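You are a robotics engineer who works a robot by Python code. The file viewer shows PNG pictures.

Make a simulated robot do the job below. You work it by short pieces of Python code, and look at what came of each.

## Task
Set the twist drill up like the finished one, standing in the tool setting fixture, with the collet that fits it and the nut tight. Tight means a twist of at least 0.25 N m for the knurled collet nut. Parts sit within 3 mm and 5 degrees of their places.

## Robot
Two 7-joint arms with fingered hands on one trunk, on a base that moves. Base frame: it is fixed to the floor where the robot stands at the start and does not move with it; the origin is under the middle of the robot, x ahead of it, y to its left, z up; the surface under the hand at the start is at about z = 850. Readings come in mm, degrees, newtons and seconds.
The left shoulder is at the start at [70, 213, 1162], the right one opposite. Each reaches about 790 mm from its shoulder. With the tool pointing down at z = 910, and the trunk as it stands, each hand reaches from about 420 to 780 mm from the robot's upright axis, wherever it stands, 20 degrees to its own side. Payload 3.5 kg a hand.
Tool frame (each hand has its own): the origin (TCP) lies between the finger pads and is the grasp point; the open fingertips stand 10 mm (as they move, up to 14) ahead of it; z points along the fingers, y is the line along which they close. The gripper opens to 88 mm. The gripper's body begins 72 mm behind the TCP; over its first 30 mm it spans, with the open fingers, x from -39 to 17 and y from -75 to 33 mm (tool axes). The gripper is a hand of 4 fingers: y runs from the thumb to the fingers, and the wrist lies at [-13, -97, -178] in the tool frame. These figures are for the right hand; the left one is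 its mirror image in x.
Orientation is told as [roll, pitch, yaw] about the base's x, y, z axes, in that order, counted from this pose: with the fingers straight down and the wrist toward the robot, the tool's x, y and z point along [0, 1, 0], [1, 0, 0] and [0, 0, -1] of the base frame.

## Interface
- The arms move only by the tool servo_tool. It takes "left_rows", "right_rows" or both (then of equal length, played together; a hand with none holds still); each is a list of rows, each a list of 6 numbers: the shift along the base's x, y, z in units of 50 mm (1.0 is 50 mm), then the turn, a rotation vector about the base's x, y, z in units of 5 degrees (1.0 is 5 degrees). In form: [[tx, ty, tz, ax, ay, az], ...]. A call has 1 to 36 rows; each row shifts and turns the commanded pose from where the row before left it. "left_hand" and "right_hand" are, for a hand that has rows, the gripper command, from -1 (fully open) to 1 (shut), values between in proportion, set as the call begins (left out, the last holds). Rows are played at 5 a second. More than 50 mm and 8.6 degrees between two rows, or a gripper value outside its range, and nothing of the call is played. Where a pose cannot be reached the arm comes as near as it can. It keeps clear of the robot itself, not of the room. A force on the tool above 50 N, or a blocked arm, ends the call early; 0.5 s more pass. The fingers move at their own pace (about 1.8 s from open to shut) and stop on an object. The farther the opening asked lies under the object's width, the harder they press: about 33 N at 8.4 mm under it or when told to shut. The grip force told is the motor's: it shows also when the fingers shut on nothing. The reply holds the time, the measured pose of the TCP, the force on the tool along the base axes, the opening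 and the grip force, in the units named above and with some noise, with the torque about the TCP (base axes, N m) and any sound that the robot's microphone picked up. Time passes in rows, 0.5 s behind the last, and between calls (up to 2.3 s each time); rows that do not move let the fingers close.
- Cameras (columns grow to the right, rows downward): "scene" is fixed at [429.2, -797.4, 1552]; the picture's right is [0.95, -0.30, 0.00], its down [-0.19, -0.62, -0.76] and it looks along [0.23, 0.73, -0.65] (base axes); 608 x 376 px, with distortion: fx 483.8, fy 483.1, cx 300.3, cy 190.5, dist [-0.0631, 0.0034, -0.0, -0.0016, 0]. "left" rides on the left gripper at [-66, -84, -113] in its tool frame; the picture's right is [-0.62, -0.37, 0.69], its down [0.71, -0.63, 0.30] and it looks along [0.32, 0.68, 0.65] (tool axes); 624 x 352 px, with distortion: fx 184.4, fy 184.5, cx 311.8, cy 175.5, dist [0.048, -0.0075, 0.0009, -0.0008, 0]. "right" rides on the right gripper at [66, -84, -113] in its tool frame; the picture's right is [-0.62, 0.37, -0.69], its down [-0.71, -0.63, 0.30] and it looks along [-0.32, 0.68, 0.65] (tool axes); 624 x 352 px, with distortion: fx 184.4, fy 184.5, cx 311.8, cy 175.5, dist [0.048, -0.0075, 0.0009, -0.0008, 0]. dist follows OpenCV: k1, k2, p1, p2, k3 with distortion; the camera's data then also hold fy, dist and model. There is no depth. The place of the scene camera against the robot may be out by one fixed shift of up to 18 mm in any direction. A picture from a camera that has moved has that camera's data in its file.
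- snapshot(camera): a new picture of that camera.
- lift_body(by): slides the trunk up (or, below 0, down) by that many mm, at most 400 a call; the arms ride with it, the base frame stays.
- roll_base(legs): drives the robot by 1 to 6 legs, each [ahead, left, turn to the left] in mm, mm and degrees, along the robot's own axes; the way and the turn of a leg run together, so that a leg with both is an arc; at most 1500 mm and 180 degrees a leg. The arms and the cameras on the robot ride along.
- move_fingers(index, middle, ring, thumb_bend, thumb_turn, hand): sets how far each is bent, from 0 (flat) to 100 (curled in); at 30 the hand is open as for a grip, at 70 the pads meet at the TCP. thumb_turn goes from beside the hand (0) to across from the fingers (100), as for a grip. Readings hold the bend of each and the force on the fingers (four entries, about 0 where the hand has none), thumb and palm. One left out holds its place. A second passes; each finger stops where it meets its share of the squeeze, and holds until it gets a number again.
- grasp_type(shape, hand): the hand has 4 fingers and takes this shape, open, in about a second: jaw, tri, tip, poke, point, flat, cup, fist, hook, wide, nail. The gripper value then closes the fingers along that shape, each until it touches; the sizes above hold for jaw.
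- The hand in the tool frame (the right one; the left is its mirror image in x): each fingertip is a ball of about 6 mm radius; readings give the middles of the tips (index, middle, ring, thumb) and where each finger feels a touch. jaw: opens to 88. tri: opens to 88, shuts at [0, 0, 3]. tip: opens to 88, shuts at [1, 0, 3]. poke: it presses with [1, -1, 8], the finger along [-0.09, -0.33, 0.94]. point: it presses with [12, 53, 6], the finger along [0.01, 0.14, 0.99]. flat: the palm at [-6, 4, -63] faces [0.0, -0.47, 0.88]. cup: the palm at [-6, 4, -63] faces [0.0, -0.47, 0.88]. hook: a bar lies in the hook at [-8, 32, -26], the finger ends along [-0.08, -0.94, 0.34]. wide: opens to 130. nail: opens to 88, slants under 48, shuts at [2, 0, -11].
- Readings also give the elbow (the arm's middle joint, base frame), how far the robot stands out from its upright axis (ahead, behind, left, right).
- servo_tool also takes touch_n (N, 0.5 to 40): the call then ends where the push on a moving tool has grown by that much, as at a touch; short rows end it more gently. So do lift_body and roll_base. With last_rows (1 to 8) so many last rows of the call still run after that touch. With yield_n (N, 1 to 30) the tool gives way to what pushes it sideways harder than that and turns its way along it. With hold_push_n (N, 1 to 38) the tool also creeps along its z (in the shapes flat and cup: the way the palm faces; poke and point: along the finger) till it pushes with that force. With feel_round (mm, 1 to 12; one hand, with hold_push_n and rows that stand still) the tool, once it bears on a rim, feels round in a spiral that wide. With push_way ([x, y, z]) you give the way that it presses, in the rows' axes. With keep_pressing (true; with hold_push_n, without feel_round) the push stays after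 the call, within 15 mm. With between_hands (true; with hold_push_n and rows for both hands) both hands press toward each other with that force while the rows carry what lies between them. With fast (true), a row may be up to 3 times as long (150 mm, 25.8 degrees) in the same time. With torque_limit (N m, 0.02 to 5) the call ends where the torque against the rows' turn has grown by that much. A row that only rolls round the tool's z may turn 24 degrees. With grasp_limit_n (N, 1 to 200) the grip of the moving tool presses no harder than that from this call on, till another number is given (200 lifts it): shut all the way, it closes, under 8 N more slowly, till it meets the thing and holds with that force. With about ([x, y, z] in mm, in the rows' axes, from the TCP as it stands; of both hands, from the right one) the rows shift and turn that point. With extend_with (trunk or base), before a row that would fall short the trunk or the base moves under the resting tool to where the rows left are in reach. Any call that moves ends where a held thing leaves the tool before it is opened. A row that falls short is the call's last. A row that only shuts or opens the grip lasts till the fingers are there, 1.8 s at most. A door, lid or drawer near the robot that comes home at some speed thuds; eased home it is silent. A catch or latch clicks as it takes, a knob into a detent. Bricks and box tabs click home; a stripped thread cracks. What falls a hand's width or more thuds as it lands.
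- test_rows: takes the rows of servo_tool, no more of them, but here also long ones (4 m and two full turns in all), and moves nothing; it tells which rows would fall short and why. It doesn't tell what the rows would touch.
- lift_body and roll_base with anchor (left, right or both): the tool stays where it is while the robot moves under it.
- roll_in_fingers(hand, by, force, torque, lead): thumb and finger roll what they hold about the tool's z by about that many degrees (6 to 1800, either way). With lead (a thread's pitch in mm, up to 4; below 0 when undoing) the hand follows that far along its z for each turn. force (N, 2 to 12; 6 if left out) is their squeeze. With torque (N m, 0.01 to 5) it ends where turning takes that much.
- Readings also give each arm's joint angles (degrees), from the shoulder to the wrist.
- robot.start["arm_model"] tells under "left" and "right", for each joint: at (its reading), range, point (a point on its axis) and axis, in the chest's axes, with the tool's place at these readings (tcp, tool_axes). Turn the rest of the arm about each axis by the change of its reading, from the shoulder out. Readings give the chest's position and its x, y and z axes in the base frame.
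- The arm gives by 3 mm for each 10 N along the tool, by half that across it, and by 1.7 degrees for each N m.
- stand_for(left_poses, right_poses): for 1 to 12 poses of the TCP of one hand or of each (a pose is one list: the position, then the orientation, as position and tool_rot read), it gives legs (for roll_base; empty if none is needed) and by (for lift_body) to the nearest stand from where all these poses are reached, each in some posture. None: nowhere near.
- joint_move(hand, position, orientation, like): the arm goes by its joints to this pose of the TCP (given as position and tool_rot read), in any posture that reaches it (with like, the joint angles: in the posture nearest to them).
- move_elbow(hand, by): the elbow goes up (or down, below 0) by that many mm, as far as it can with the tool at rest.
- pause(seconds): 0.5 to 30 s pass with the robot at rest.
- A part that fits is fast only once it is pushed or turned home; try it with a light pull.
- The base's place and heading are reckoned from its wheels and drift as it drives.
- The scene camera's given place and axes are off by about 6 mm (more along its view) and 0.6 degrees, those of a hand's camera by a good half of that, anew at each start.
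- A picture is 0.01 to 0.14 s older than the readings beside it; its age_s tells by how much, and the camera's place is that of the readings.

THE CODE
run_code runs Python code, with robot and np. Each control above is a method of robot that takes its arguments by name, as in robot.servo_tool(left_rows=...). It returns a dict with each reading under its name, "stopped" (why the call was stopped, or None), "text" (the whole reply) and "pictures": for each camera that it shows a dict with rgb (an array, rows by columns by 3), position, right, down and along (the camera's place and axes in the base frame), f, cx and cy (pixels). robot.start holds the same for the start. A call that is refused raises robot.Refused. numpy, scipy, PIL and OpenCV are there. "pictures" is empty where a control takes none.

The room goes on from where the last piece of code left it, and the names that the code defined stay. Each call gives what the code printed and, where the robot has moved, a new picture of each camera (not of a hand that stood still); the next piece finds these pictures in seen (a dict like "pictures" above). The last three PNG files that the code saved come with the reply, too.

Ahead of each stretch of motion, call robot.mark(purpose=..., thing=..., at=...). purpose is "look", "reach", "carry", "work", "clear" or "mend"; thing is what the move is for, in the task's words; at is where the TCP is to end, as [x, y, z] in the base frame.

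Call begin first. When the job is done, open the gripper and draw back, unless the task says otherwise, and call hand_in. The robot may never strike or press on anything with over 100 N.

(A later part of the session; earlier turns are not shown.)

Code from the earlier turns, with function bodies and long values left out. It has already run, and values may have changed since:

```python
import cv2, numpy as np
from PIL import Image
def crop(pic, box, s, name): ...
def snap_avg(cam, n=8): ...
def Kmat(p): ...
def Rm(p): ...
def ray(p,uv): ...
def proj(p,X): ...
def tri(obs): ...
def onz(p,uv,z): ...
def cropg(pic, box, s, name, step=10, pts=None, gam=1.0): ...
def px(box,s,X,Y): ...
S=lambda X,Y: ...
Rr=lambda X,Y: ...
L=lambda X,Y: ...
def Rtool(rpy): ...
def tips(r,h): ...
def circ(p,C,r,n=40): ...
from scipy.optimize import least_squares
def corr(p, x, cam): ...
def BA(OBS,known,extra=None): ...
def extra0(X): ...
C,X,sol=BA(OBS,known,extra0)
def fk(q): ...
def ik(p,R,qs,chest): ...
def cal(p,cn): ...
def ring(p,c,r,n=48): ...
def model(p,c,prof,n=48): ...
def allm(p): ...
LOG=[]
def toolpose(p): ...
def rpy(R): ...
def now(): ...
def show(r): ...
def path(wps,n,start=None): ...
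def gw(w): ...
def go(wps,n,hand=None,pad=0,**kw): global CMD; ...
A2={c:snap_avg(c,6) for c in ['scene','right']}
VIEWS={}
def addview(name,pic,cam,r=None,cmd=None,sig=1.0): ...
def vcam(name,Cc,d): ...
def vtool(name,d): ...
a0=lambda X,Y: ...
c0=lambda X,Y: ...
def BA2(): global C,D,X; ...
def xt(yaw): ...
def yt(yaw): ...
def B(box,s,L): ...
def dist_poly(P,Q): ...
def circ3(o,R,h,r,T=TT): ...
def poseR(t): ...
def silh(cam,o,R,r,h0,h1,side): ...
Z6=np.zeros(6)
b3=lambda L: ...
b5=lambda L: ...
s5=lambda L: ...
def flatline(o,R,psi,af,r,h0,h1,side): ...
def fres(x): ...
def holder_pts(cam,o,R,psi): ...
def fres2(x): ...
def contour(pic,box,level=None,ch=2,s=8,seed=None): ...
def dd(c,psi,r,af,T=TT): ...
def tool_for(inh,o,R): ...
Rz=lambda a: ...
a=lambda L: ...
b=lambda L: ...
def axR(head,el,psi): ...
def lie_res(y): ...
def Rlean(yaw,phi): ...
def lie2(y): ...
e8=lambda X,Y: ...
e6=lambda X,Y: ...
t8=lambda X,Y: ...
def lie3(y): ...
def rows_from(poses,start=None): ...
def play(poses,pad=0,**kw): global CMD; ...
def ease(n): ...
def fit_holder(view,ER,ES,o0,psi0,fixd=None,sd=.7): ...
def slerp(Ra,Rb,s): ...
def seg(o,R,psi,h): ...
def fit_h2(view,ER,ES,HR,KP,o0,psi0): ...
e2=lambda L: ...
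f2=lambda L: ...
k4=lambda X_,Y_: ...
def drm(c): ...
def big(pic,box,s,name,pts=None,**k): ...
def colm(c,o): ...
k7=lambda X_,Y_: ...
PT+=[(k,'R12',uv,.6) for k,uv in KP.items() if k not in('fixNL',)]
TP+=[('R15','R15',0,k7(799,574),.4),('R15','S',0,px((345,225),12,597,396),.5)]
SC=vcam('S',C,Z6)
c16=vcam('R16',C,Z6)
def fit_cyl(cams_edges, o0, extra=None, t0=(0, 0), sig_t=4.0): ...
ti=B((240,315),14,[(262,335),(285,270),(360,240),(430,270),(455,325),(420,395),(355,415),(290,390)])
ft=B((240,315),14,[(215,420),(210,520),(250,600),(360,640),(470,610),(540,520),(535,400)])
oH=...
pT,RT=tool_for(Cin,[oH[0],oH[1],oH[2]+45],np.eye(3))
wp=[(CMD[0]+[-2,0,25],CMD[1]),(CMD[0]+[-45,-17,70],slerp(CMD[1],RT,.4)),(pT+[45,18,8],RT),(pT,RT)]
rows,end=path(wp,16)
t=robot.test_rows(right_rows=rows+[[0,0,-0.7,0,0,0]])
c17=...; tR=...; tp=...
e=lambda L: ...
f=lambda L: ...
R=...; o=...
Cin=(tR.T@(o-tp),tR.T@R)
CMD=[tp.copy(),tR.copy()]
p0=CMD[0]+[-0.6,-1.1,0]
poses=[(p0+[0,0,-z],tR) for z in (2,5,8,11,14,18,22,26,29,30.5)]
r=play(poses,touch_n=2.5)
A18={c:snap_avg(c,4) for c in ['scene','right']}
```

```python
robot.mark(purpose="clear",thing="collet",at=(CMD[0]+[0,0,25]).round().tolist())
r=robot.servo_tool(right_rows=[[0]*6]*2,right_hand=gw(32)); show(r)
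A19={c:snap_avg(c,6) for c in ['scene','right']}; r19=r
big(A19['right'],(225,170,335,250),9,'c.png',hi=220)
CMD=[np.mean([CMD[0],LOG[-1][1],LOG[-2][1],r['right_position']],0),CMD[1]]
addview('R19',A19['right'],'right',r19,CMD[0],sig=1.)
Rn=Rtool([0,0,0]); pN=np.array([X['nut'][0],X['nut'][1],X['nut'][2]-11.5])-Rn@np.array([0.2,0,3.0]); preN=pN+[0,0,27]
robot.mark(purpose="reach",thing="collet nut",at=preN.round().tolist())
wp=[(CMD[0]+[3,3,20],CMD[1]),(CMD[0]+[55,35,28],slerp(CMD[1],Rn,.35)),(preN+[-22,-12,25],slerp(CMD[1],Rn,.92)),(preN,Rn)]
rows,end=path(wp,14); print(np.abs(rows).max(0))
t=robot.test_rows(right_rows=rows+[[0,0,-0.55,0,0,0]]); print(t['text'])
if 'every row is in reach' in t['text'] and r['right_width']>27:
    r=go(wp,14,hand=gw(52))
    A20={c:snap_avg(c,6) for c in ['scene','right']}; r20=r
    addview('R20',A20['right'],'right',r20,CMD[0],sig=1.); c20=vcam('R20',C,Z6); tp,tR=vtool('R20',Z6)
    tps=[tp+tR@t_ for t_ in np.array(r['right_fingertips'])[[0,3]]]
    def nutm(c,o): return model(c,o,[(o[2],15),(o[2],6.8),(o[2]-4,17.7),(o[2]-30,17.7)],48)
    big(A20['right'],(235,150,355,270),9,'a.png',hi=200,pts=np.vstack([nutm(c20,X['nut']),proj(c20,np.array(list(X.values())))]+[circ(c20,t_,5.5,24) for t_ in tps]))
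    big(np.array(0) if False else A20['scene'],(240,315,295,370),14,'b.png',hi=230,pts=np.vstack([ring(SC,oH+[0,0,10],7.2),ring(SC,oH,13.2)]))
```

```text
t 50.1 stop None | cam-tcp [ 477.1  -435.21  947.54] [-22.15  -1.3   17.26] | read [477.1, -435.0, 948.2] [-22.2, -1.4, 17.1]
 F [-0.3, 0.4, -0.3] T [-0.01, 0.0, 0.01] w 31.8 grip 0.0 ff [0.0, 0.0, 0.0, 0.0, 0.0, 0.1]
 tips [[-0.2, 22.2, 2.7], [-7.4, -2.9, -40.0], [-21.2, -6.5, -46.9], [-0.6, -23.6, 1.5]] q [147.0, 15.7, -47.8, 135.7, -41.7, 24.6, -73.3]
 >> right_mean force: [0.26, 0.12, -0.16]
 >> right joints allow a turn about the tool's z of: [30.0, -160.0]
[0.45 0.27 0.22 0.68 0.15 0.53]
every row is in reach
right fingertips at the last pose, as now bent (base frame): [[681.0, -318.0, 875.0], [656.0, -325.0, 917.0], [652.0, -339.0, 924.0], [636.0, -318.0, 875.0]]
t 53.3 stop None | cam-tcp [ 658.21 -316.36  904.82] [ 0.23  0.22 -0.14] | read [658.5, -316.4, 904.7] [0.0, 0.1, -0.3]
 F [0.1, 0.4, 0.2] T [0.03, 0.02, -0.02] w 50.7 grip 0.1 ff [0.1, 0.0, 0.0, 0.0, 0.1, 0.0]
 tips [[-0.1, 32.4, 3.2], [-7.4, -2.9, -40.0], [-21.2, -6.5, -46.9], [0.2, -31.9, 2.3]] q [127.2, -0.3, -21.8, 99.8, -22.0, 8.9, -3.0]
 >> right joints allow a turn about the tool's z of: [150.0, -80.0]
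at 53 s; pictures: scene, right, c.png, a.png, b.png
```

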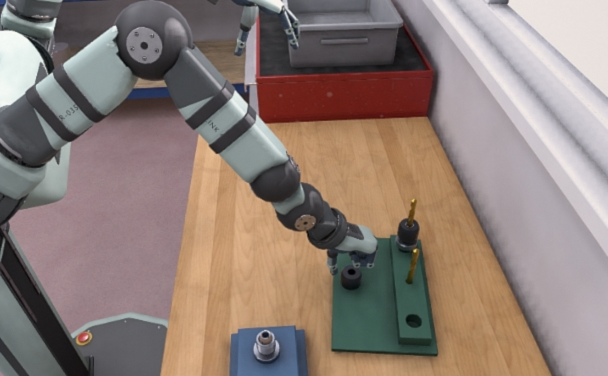

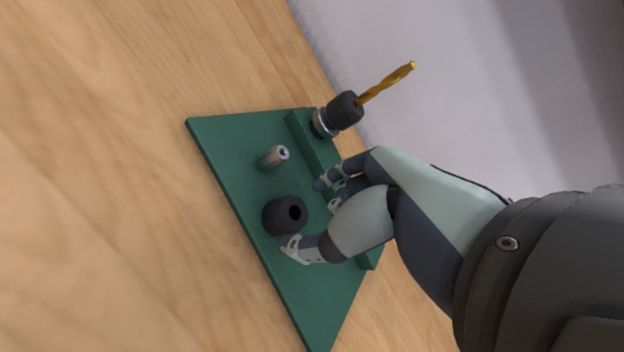

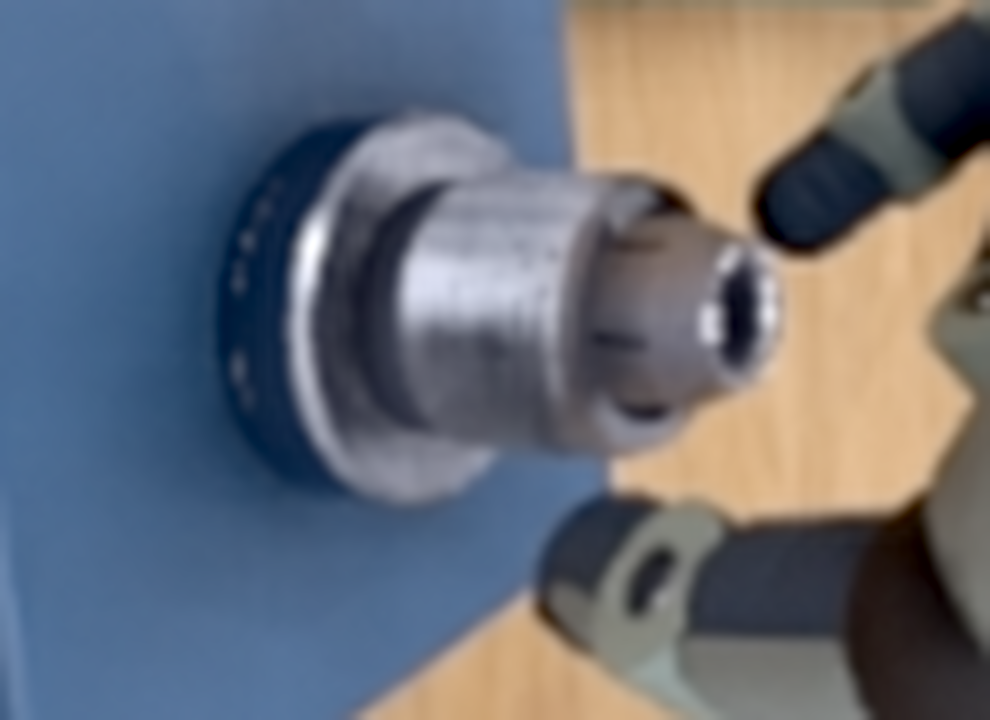

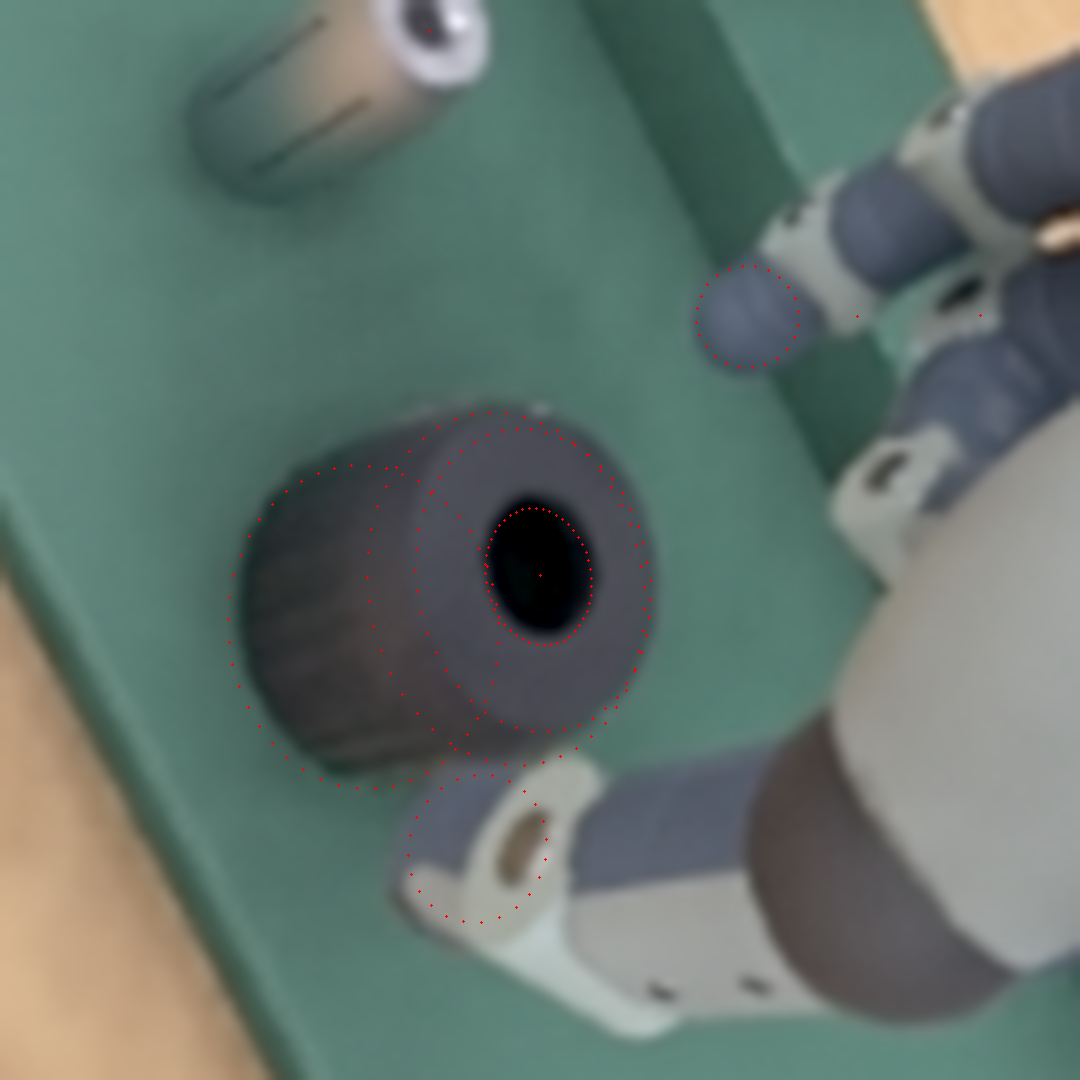

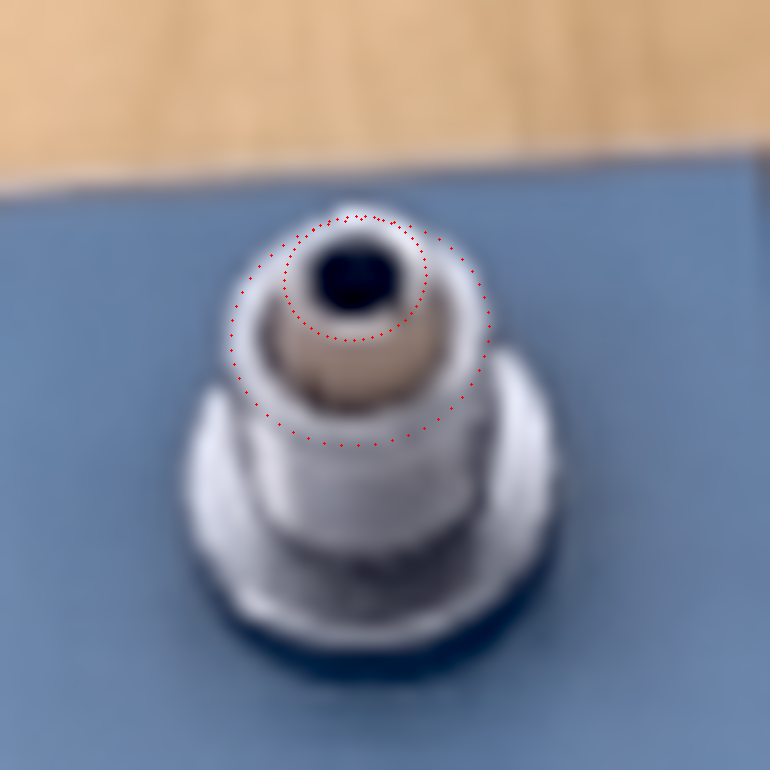

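```python
k9=lambda X_,Y_: px((235,150),9,X_,Y_)
PT+=[('nut','R20',k9(542,565),.3),('colA','R20',k9(432,22),.5)]
TP+=[('R20','R20',0,k9(746,321),.5)]
for v in ('R3','R10','R11','R16','R17','R19'): globals()['V_'+v]=VIEWS.pop(v)
import io,contextlib
with contextlib.redirect_stdout(io.StringIO()): BA2()
SC=vcam('S',C,Z6); print(C,D['R20'],X['nut'])
tp,tR=vtool('R20',D['R20']); print(tp,CMD[0],tR.T@(X['nut']-tp))
CMD=[tp.copy(),tR.copy()]
pN=X['nut']-[0,0,11.5]-Rn@np.array([0.1,0.4,3.0])
robot.mark(purpose="reach",thing="collet nut",at=pN.round().tolist())
r=go([(pN,Rn)],4)
r=robot.servo_tool(right_rows=[[0]*6]*4,right_hand=1,grasp_limit_n=8); show(r)
A21={c:snap_avg(c,4) for c in ['scene','right']}; r21=r
addview('R21',A21['right'],'right',r21,CMD[0],sig=.8); c21=vcam('R21',C,Z6)
big(A21['right'],(250,165,350,255),10,'a.png',hi=200,pts=nutm(c21,X['nut']))
big(A21['scene'],(322,245,382,300),14,'b.png',hi=200,pts=nutm(SC,X['nut']))
```

```text
[[-11.43  11.06 -10.62   0.7   -0.    -0.1 ]
 [ -2.29  -0.73  -2.04   0.22   0.01  -0.18]
 [ -0.07  -3.14  -1.44  -0.11  -0.11   0.22]] [-0.7  -0.33 -0.2  -0.    0.    0.  ] [ 659.4  -317.95  887.01]
[ 657.94 -317.36  904.79] [ 659.21 -318.3   905.42] [-0.66  1.52 17.77]
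t 54.5 stop None | cam-tcp [ 660.91 -318.37  880.18] [-0.03 -0.38  0.32] | read [659.9, -316.9, 880.0] [0.1, -0.3, 0.2]
 F [0.1, -0.2, 0.0] T [0.02, -0.02, 0.03] w 50.7 grip 0.1 ff [0.0, 0.0, 0.0, 0.0, 0.0, 0.0]
 tips [[-0.1, 32.4, 3.2], [-7.4, -2.9, -40.0], [-21.2, -6.5, -46.9], [0.2, -31.9, 2.3]] q [123.1, 0.5, -21.1, 97.9, -21.6, 11.8, -3.7]
 >> right joints allow a turn about the tool's z of: [140.0, -80.0]
t 56.4 stop None | cam-tcp [ 660.78 -318.42  880.19] [-0.02 -0.38  0.29] | read [659.7, -317.0, 880.0] [0.1, -0.3, 0.2]
 F [-0.3, -0.4, 0.4] T [0.02, 0.01, 0.01] w 30.7 grip 8.0 ff [7.9, 0.0, 0.0, 0.0, 8.1, 0.0]
 tips [[0.6, 20.5, 4.1], [-6.9, -3.1, -47.5], [-21.2, -6.6, -51.5], [0.5, -23.6, 2.5]] q [123.1, 0.5, -21.1, 97.9, -21.6, 11.8, -3.7]
 >> right_mean force: [-0.03, 0.06, 0.18]
 >> right_touch: [[1.5, 16.8, 3.9], -, -, [-0.9, -20.3, 3.0]]
 >> right joints allow a turn about the tool's z of: [140.0, -80.0]
at 56 s; pictures: scene, right, a.png, b.png
```

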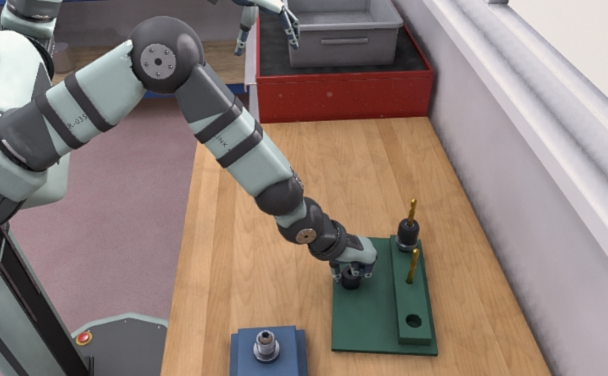

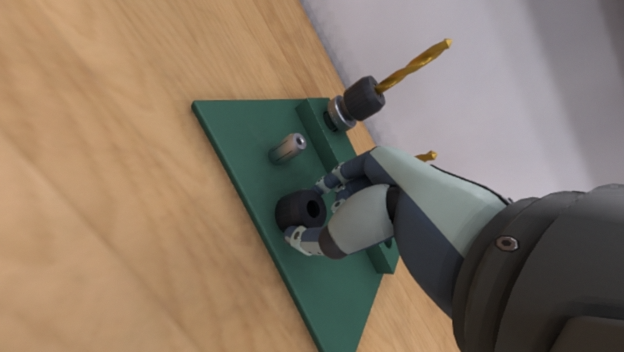

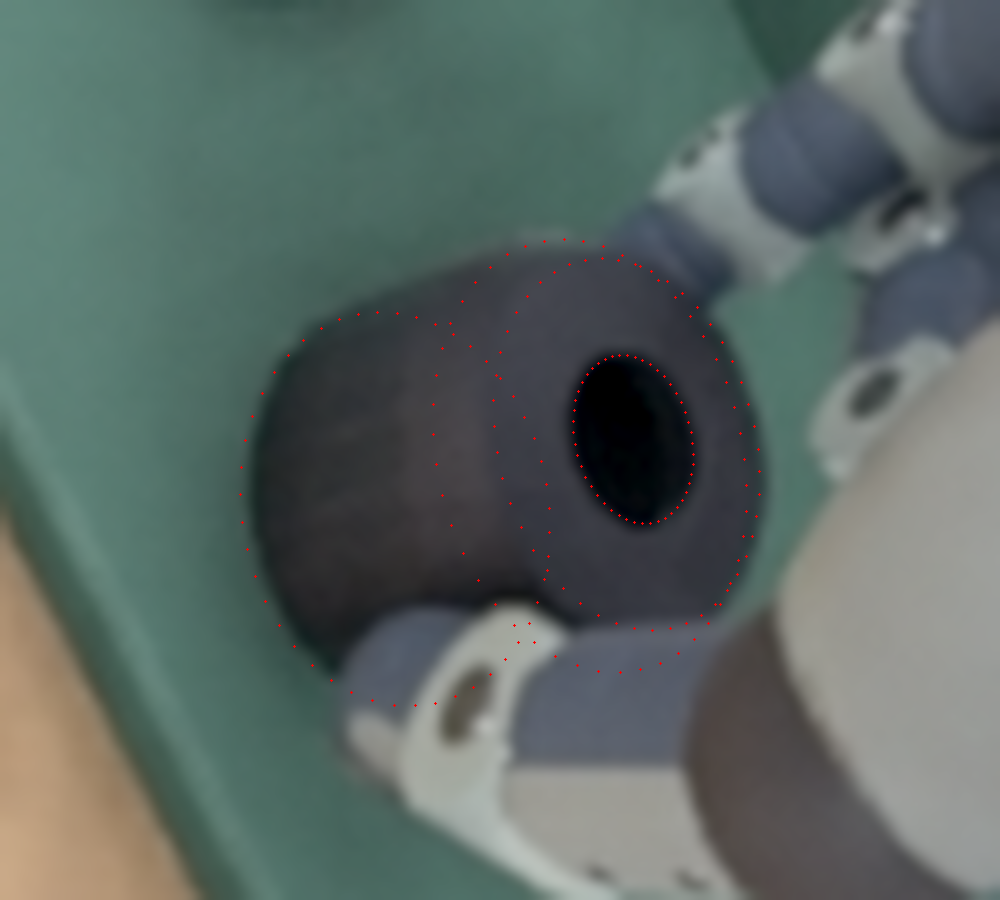

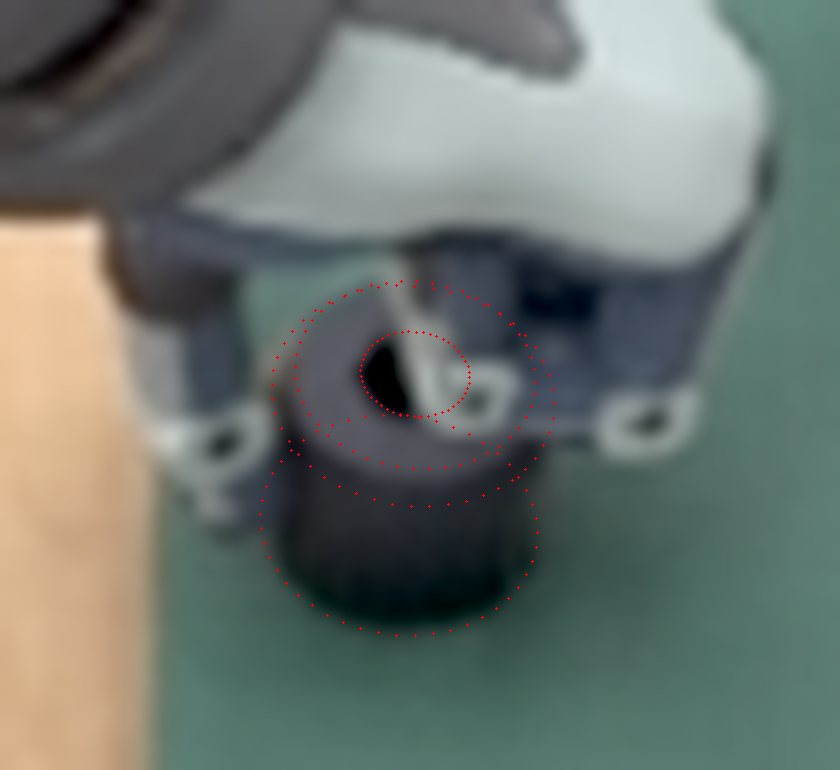

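```python
tp,tR=vtool('R21',Z6)
Nin=(tR.T@(X['nut']+[-0.4,0,0]-tp),tR.T@np.eye(3)); print(Nin)
oH,RH=fit_cyl([(SC,'c',(0,9.7),ti,.4),(SC,'c',(-26,19.3),ft,.5)],[478,-432,936.5],extra=lambda o,R:[(o[2]-936.5)/.3],sig_t=.2)
pT,RT=tool_for(Nin,[oH[0],oH[1],oH[2]+36],np.eye(3)); print(pT,rpy(RT))
CMD=[tp.copy(),tR.copy()]
wp=[(CMD[0]+[-4,-2,25],CMD[1]),(CMD[0]+[-60,-38,80],CMD[1]),(pT+[25,15,26],RT),(pT+[0,0,14],RT),(pT,RT)]
rows,end=path(wp,17); print(np.abs(rows).max(0))
pp=CMD[0]+np.cumsum(np.array(rows)[:,:3]*50,0); print(np.c_[np.linalg.norm(pp[:,:2]-pT[:2],axis=1),pp[:,2]-pT[2]].T)
t=robot.test_rows(right_rows=rows+[[0,0,-0.5,0,0,0]]); print(t['text'])
if 'every row is in reach' in t['text']:
    robot.mark(purpose="carry",thing="collet nut",at=pT.round().tolist())
    r=go(wp,17)
    A22={c:snap_avg(c,8) for c in ['scene','right']}; r22=r
    addview('R22',A22['right'],'right',r22,CMD[0],sig=1.); c22=vcam('R22',C,Z6); tp,tR=vtool('R22',Z6); o=tp+tR@Nin[0]
    big(A22['right'],(235,175,335,255),11,'a.png',hi=200)
    big(A22['scene'],(240,300,295,365),16,'b.png',hi=200,pts=np.vstack([nutm(SC,o),ring(SC,oH-[0,0,26],19.3)]))
    big(A22['right'],(235,175,335,255),11,'c.png',hi=200,pts=np.vstack([nutm(c22,o),holder_pts(c22,oH,Rz(76.7),0)]))
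```

```text
(array([-0.13, -0.78, -7.45]), array([[-0.01,  1.  , -0.  ],
       [ 1.  ,  0.01,  0.01],
       [ 0.01, -0.  , -1.  ]]))
cost 6.2 o [ 477.9  -432.16  936.51] tilt [-0.02 -0.01] sd [0.29 0.39 0.3  0.2  0.2 ]
[ 0.5  1.7  1.5  0.3  0.1  0.3  0.  -0.1 -2.1 -2.   0.5  1.2  1.  -0.4 -1.1  0. ]
[ 478.73 -432.04  965.06] [-0.02 -0.38  0.29]
[0.36 0.23 0.26 0.   0.   0.  ]
[[213.6  211.89 208.53 200.77 187.28 169.24 149.36 129.99 109.07  87.39  66.11  46.29  28.78  10.21   0.23   0.     0.  ]
 [-79.01 -68.9  -57.47 -45.07 -31.95 -19.3   -8.44   0.23   8.57  15.93  21.55  24.94  26.    22.06  15.17   7.1    0.  ]]
every row is in reach
right fingertips at the last pose, as now bent (base frame): [[499.0, -433.0, 935.0], [475.0, -440.0, 986.0], [472.0, -454.0, 991.0], [454.0, -433.0, 936.0]]
t 60.3 stop None | cam-tcp [ 479.03 -433.3   964.24] [ 0.1  -0.31  0.28] | read [478.1, -431.8, 964.4] [0.1, -0.3, 0.2]
 F [-0.6, -0.7, -1.8] T [-0.02, 0.0, -0.01] w 31.0 grip 8.1 ff [7.7, 0.0, 0.1, 0.1, 7.8, 0.0]
 tips [[0.8, 20.1, 3.1], [-7.2, -2.3, -49.3], [-21.2, -4.5, -55.8], [0.5, -23.6, 2.5]] q [151.1, 15.9, -50.2, 128.4, -39.6, 6.5, -42.9]
 >> right_touch: [[0.5, 16.7, 2.8], -, -, [0.5, -19.3, 3.1]]
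 >> right joints allow a turn about the tool's z of: [60.0, -190.0]
at 60 s; pictures: scene, right, a.png, b.png, c.png
```

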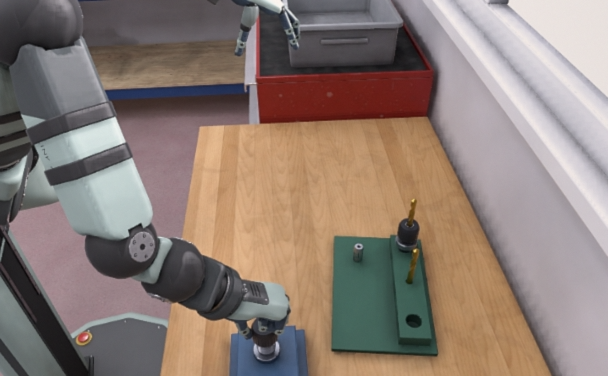

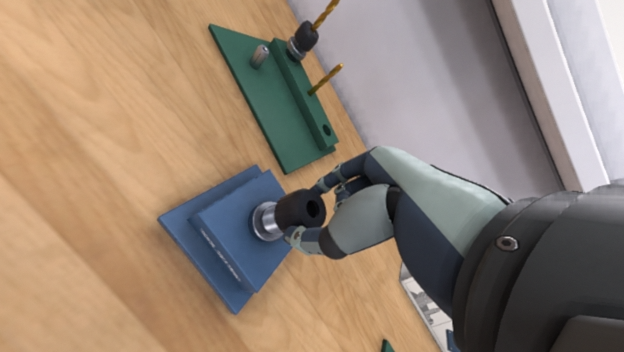

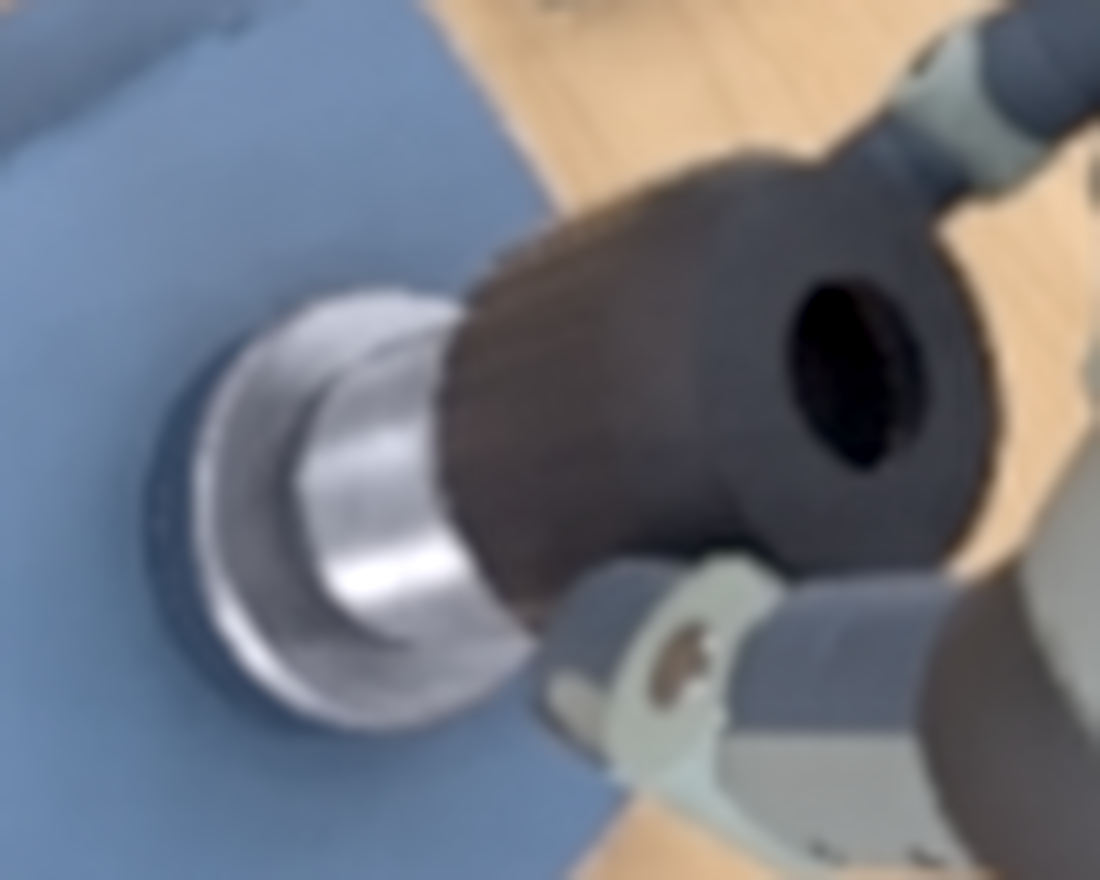

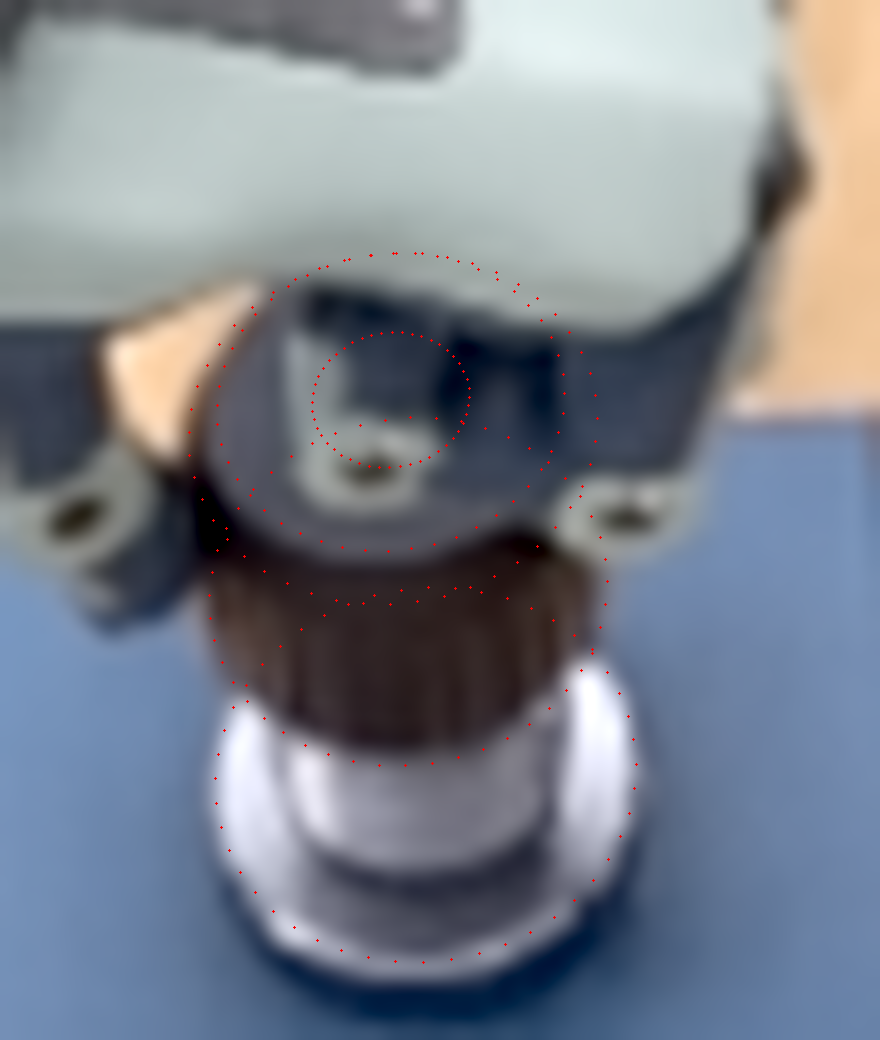

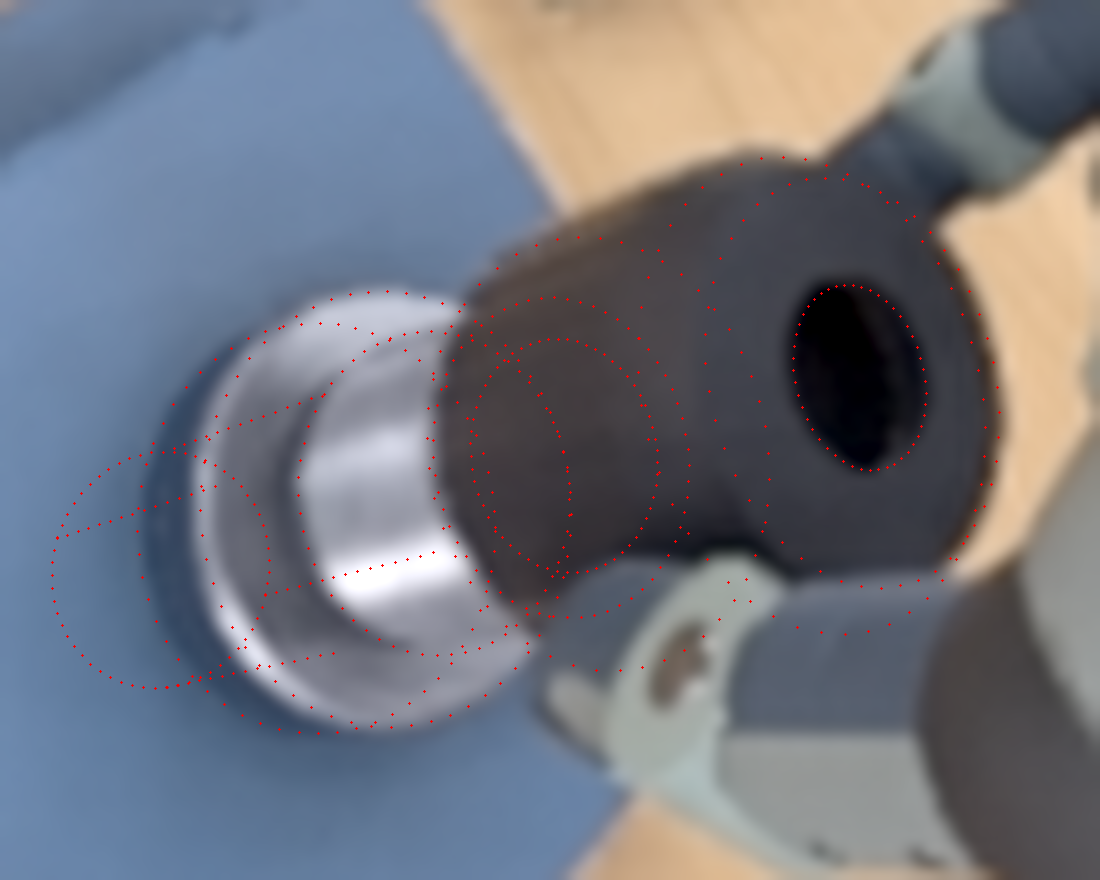

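```python
print(o,oH)
CMD=[tp.copy(),CMD[1]]
p0=CMD[0]+[0.5,-0.1,0]
poses=[(p0+[0,0,-z],CMD[1]) for z in np.arange(2,27,2)]
robot.mark(purpose="carry",thing="collet nut",at=(p0-[0,0,18]).round().tolist())
r=play(poses,touch_n=3.5)
A23={c:snap_avg(c,6) for c in ['scene','right']}; r23=r
addview('R23',A23['right'],'right',r23,None,sig=1.); c23=vcam('R23',C,Z6); tp,tR=vtool('R23',Z6); o=tp+tR@Nin[0]; print(o)
big(A23['scene'],(240,300,295,365),14,'b.png',hi=200,pts=np.vstack([nutm(SC,o),ring(SC,oH-[0,0,26],19.3)]))
big(A23['right'],(235,175,335,255),11,'c.png',hi=200,pts=np.vstack([nutm(c23,o),holder_pts(c23,oH,Rz(76.7),0)]))
```

```text
[ 477.8  -432.52  972.01] [ 477.9  -432.16  936.51]
t 63.2 stop stopped in row 12 (right hand): the force on the tool changed by as much as was asked; the commanded pose now lies on the row's line, as far along as the tool got | cam-tcp [ 480.34 -432.9   945.33] [ 0.01 -0.3   0.39] | read [478.4, -433.0, 945.4] [0.1, -0.3, 0.2]
 F [0.2, 1.5, 1.1] T [0.01, 0.01, -0.01] w 30.4 grip 8.3 ff [7.9, 0.0, 0.0, 0.0, 8.5, 0.0]
 tips [[0.8, 20.1, 3.1], [-7.2, -2.3, -49.3], [-21.2, -4.5, -55.8], [0.6, -23.8, 3.0]] q [148.1, 18.6, -48.6, 127.6, -39.6, 9.4, -44.3]
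 >> right_touch: [[0.6, 16.4, 3.2], -, -, [1.2, -19.9, 3.6]]
 >> right joints allow a turn about the tool's z of: [250.0, -190.0]
 >> stopped in row 12 (right hand): the force on the tool changed by as much as was asked; the commanded pose now lies on the row's line, as far along as the tool got
[ 478.55 -433.08  952.81]
at 63 s; pictures: scene, right, b.png, c.png
```

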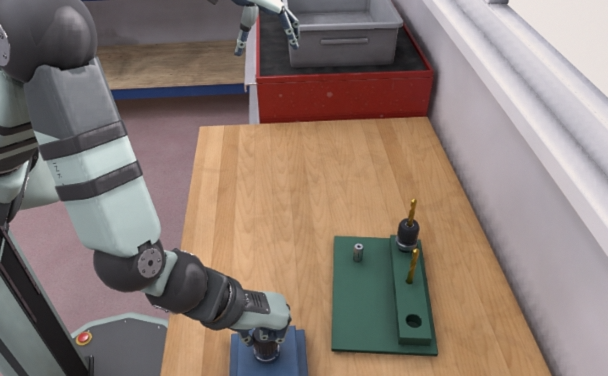

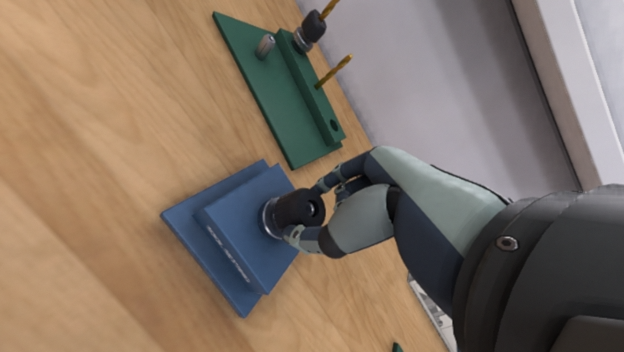

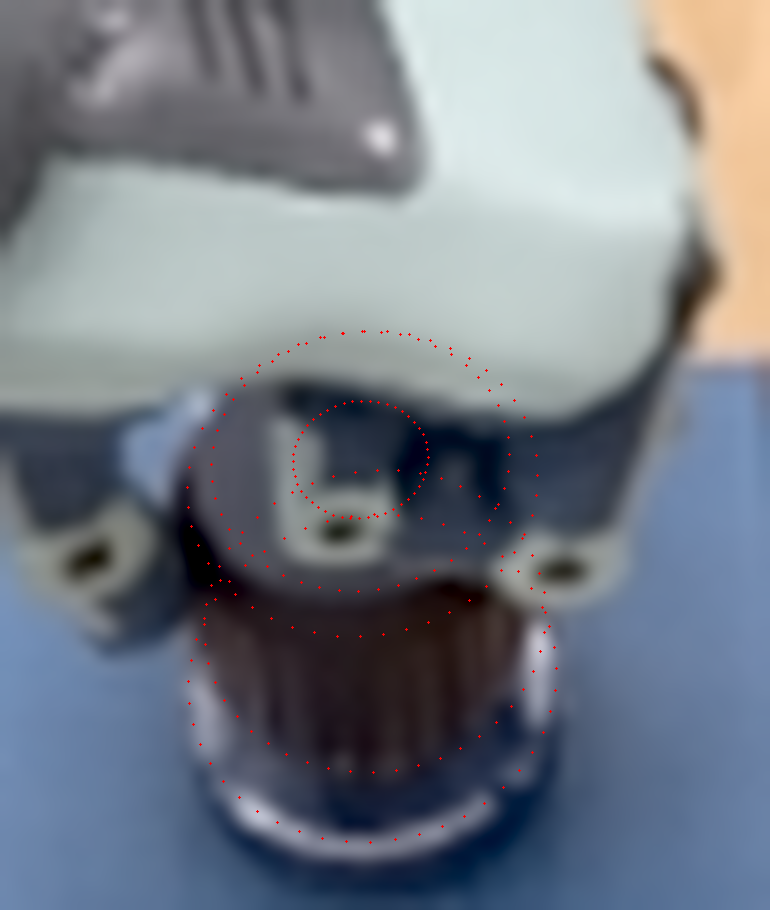

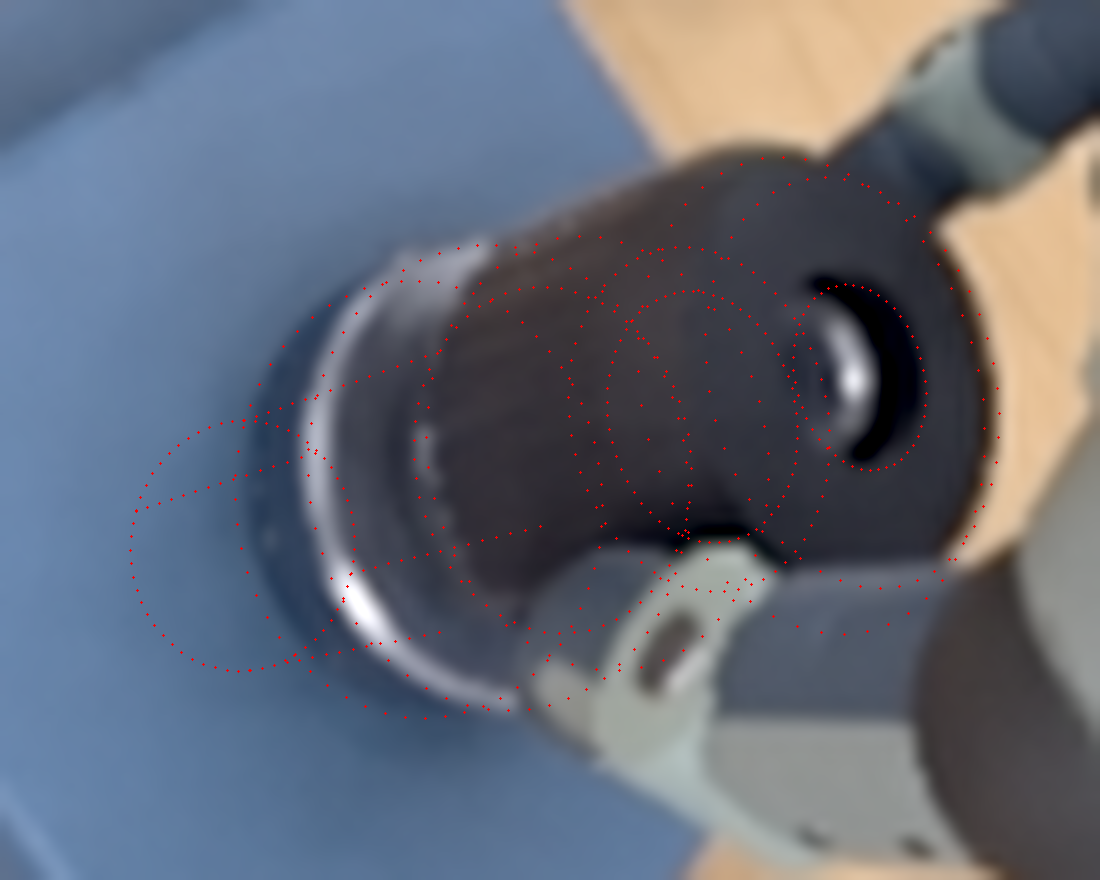

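```python
robot.mark(purpose="work",thing="collet nut",at=[478,-432,944])
r=robot.roll_in_fingers(hand='right',by=360,force=6,lead=1.5,torque=0.12); show(r)
A24={c:snap_avg(c,6) for c in ['scene','right']}; r24=r
addview('R24',A24['right'],'right',r24,None,sig=1.); c24=vcam('R24',C,Z6)
big(A24['scene'],(240,300,295,365),14,'b.png',hi=200)
big(A24['right'],(235,175,335,255),11,'c.png',hi=200)
```

```text
t 87.6 stop None | cam-tcp [ 479.99 -433.14  943.33] [ 0.05 -0.33  0.39] | read [477.9, -432.9, 943.7] [0.1, -0.3, 0.2]
 F [-0.1, -0.4, 0.2] T [-0.04, 0.0, 0.0] w 34.8 grip 0.0 ff [0.0, 0.0, 0.0, 0.1, 0.0, 0.0]
 tips [[6.8, 24.9, 4.4], [-7.5, -2.4, -42.7], [-20.5, -4.7, -48.9], [-5.1, -27.1, 3.5]] q [147.8, 18.7, -48.5, 127.6, -39.6, 9.6, -44.4]
 >> fingers rolled: 361.0
 >> strokes: 12
at 88 s; pictures: scene, right, b.png, c.png
```

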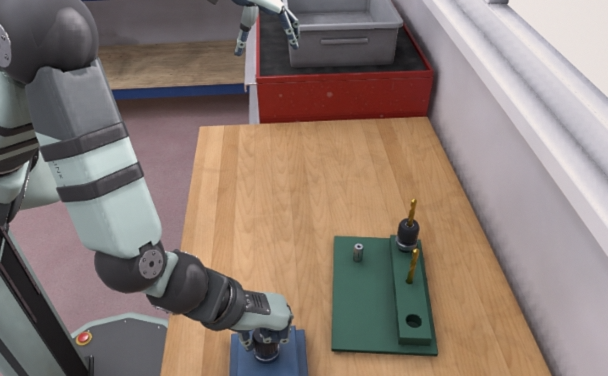

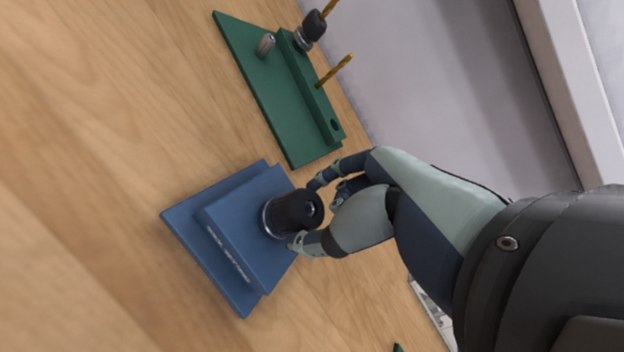

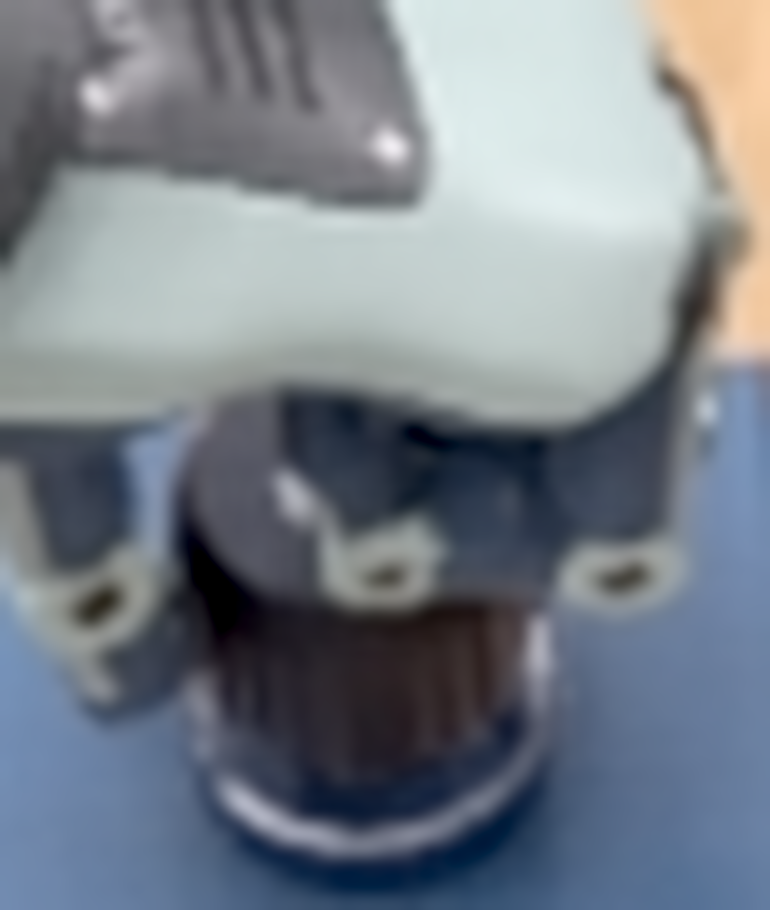

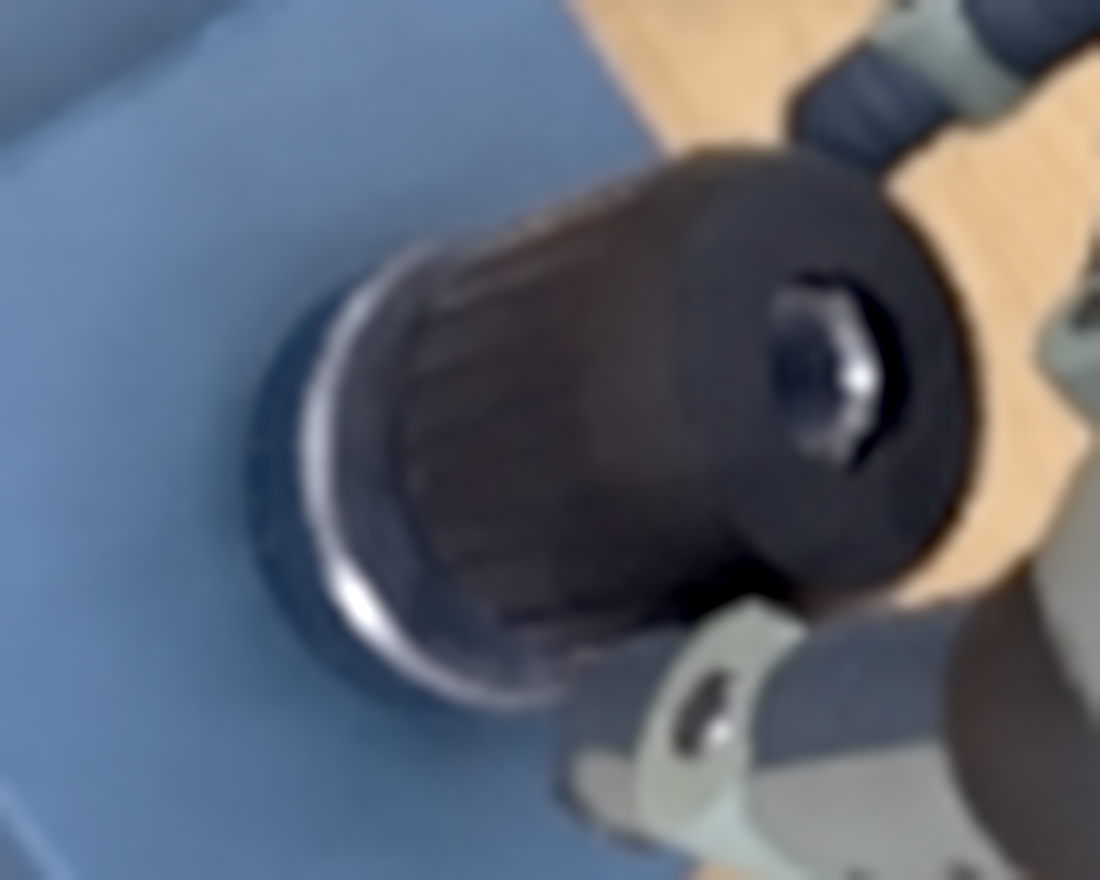

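```python
r=robot.roll_in_fingers(hand='right',by=330,force=6,lead=1.8,torque=0.08); show(r)
A25={c:snap_avg(c,8) for c in ['scene','right']}; r25=r
addview('R25',A25['right'],'right',r25,None,sig=1.); c25=vcam('R25',C,Z6)
ims=[big(p_['right'],(295,185,331,232),12,None,lo=0,hi=130,ret=True) for p_ in (A23,A24,A25)]
Image.fromarray(np.hstack(ims)).save('a.png')
big(A25['right'],(235,175,335,255),11,'c.png',hi=200)
ims=[big(A20['right'],(305,78,375,143),8,None,lo=0,hi=200,ret=True),big(A21['right'],(322,68,392,133),8,None,lo=0,hi=200,ret=True)]
ims2=[big(A15['right'],(298,105,368,170),8,None,lo=0,hi=200,ret=True),big(A2['right'],(82,20,152,85),8,None,lo=0,hi=200,ret=True)]
Image.fromarray(np.vstack([np.hstack(ims),np.hstack(ims2)])).save('b.png')
```

```text
t 110.5 stop None | cam-tcp [ 479.54 -434.01  940.6 ] [ 0.12 -0.16  0.37] | read [479.0, -432.7, 942.1] [0.1, -0.3, 0.2]
 F [0.4, -0.4, -0.9] T [-0.01, -0.02, 0.0] w 39.7 grip 0.1 ff [0.1, 0.1, 0.0, 0.1, 0.0, 0.1]
 tips [[5.8, 23.8, 3.3], [-7.5, -2.4, -42.7], [-20.5, -4.7, -48.9], [-6.5, -28.1, 3.1]] q [147.5, 19.0, -48.3, 127.5, -39.6, 10.0, -44.6]
 >> right_mean force: [0.05, -0.09, 0.05]
 >> fingers rolled: 327.0
 >> strokes: 10
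at 111 s; pictures: scene, a.png, c.png, b.png
```

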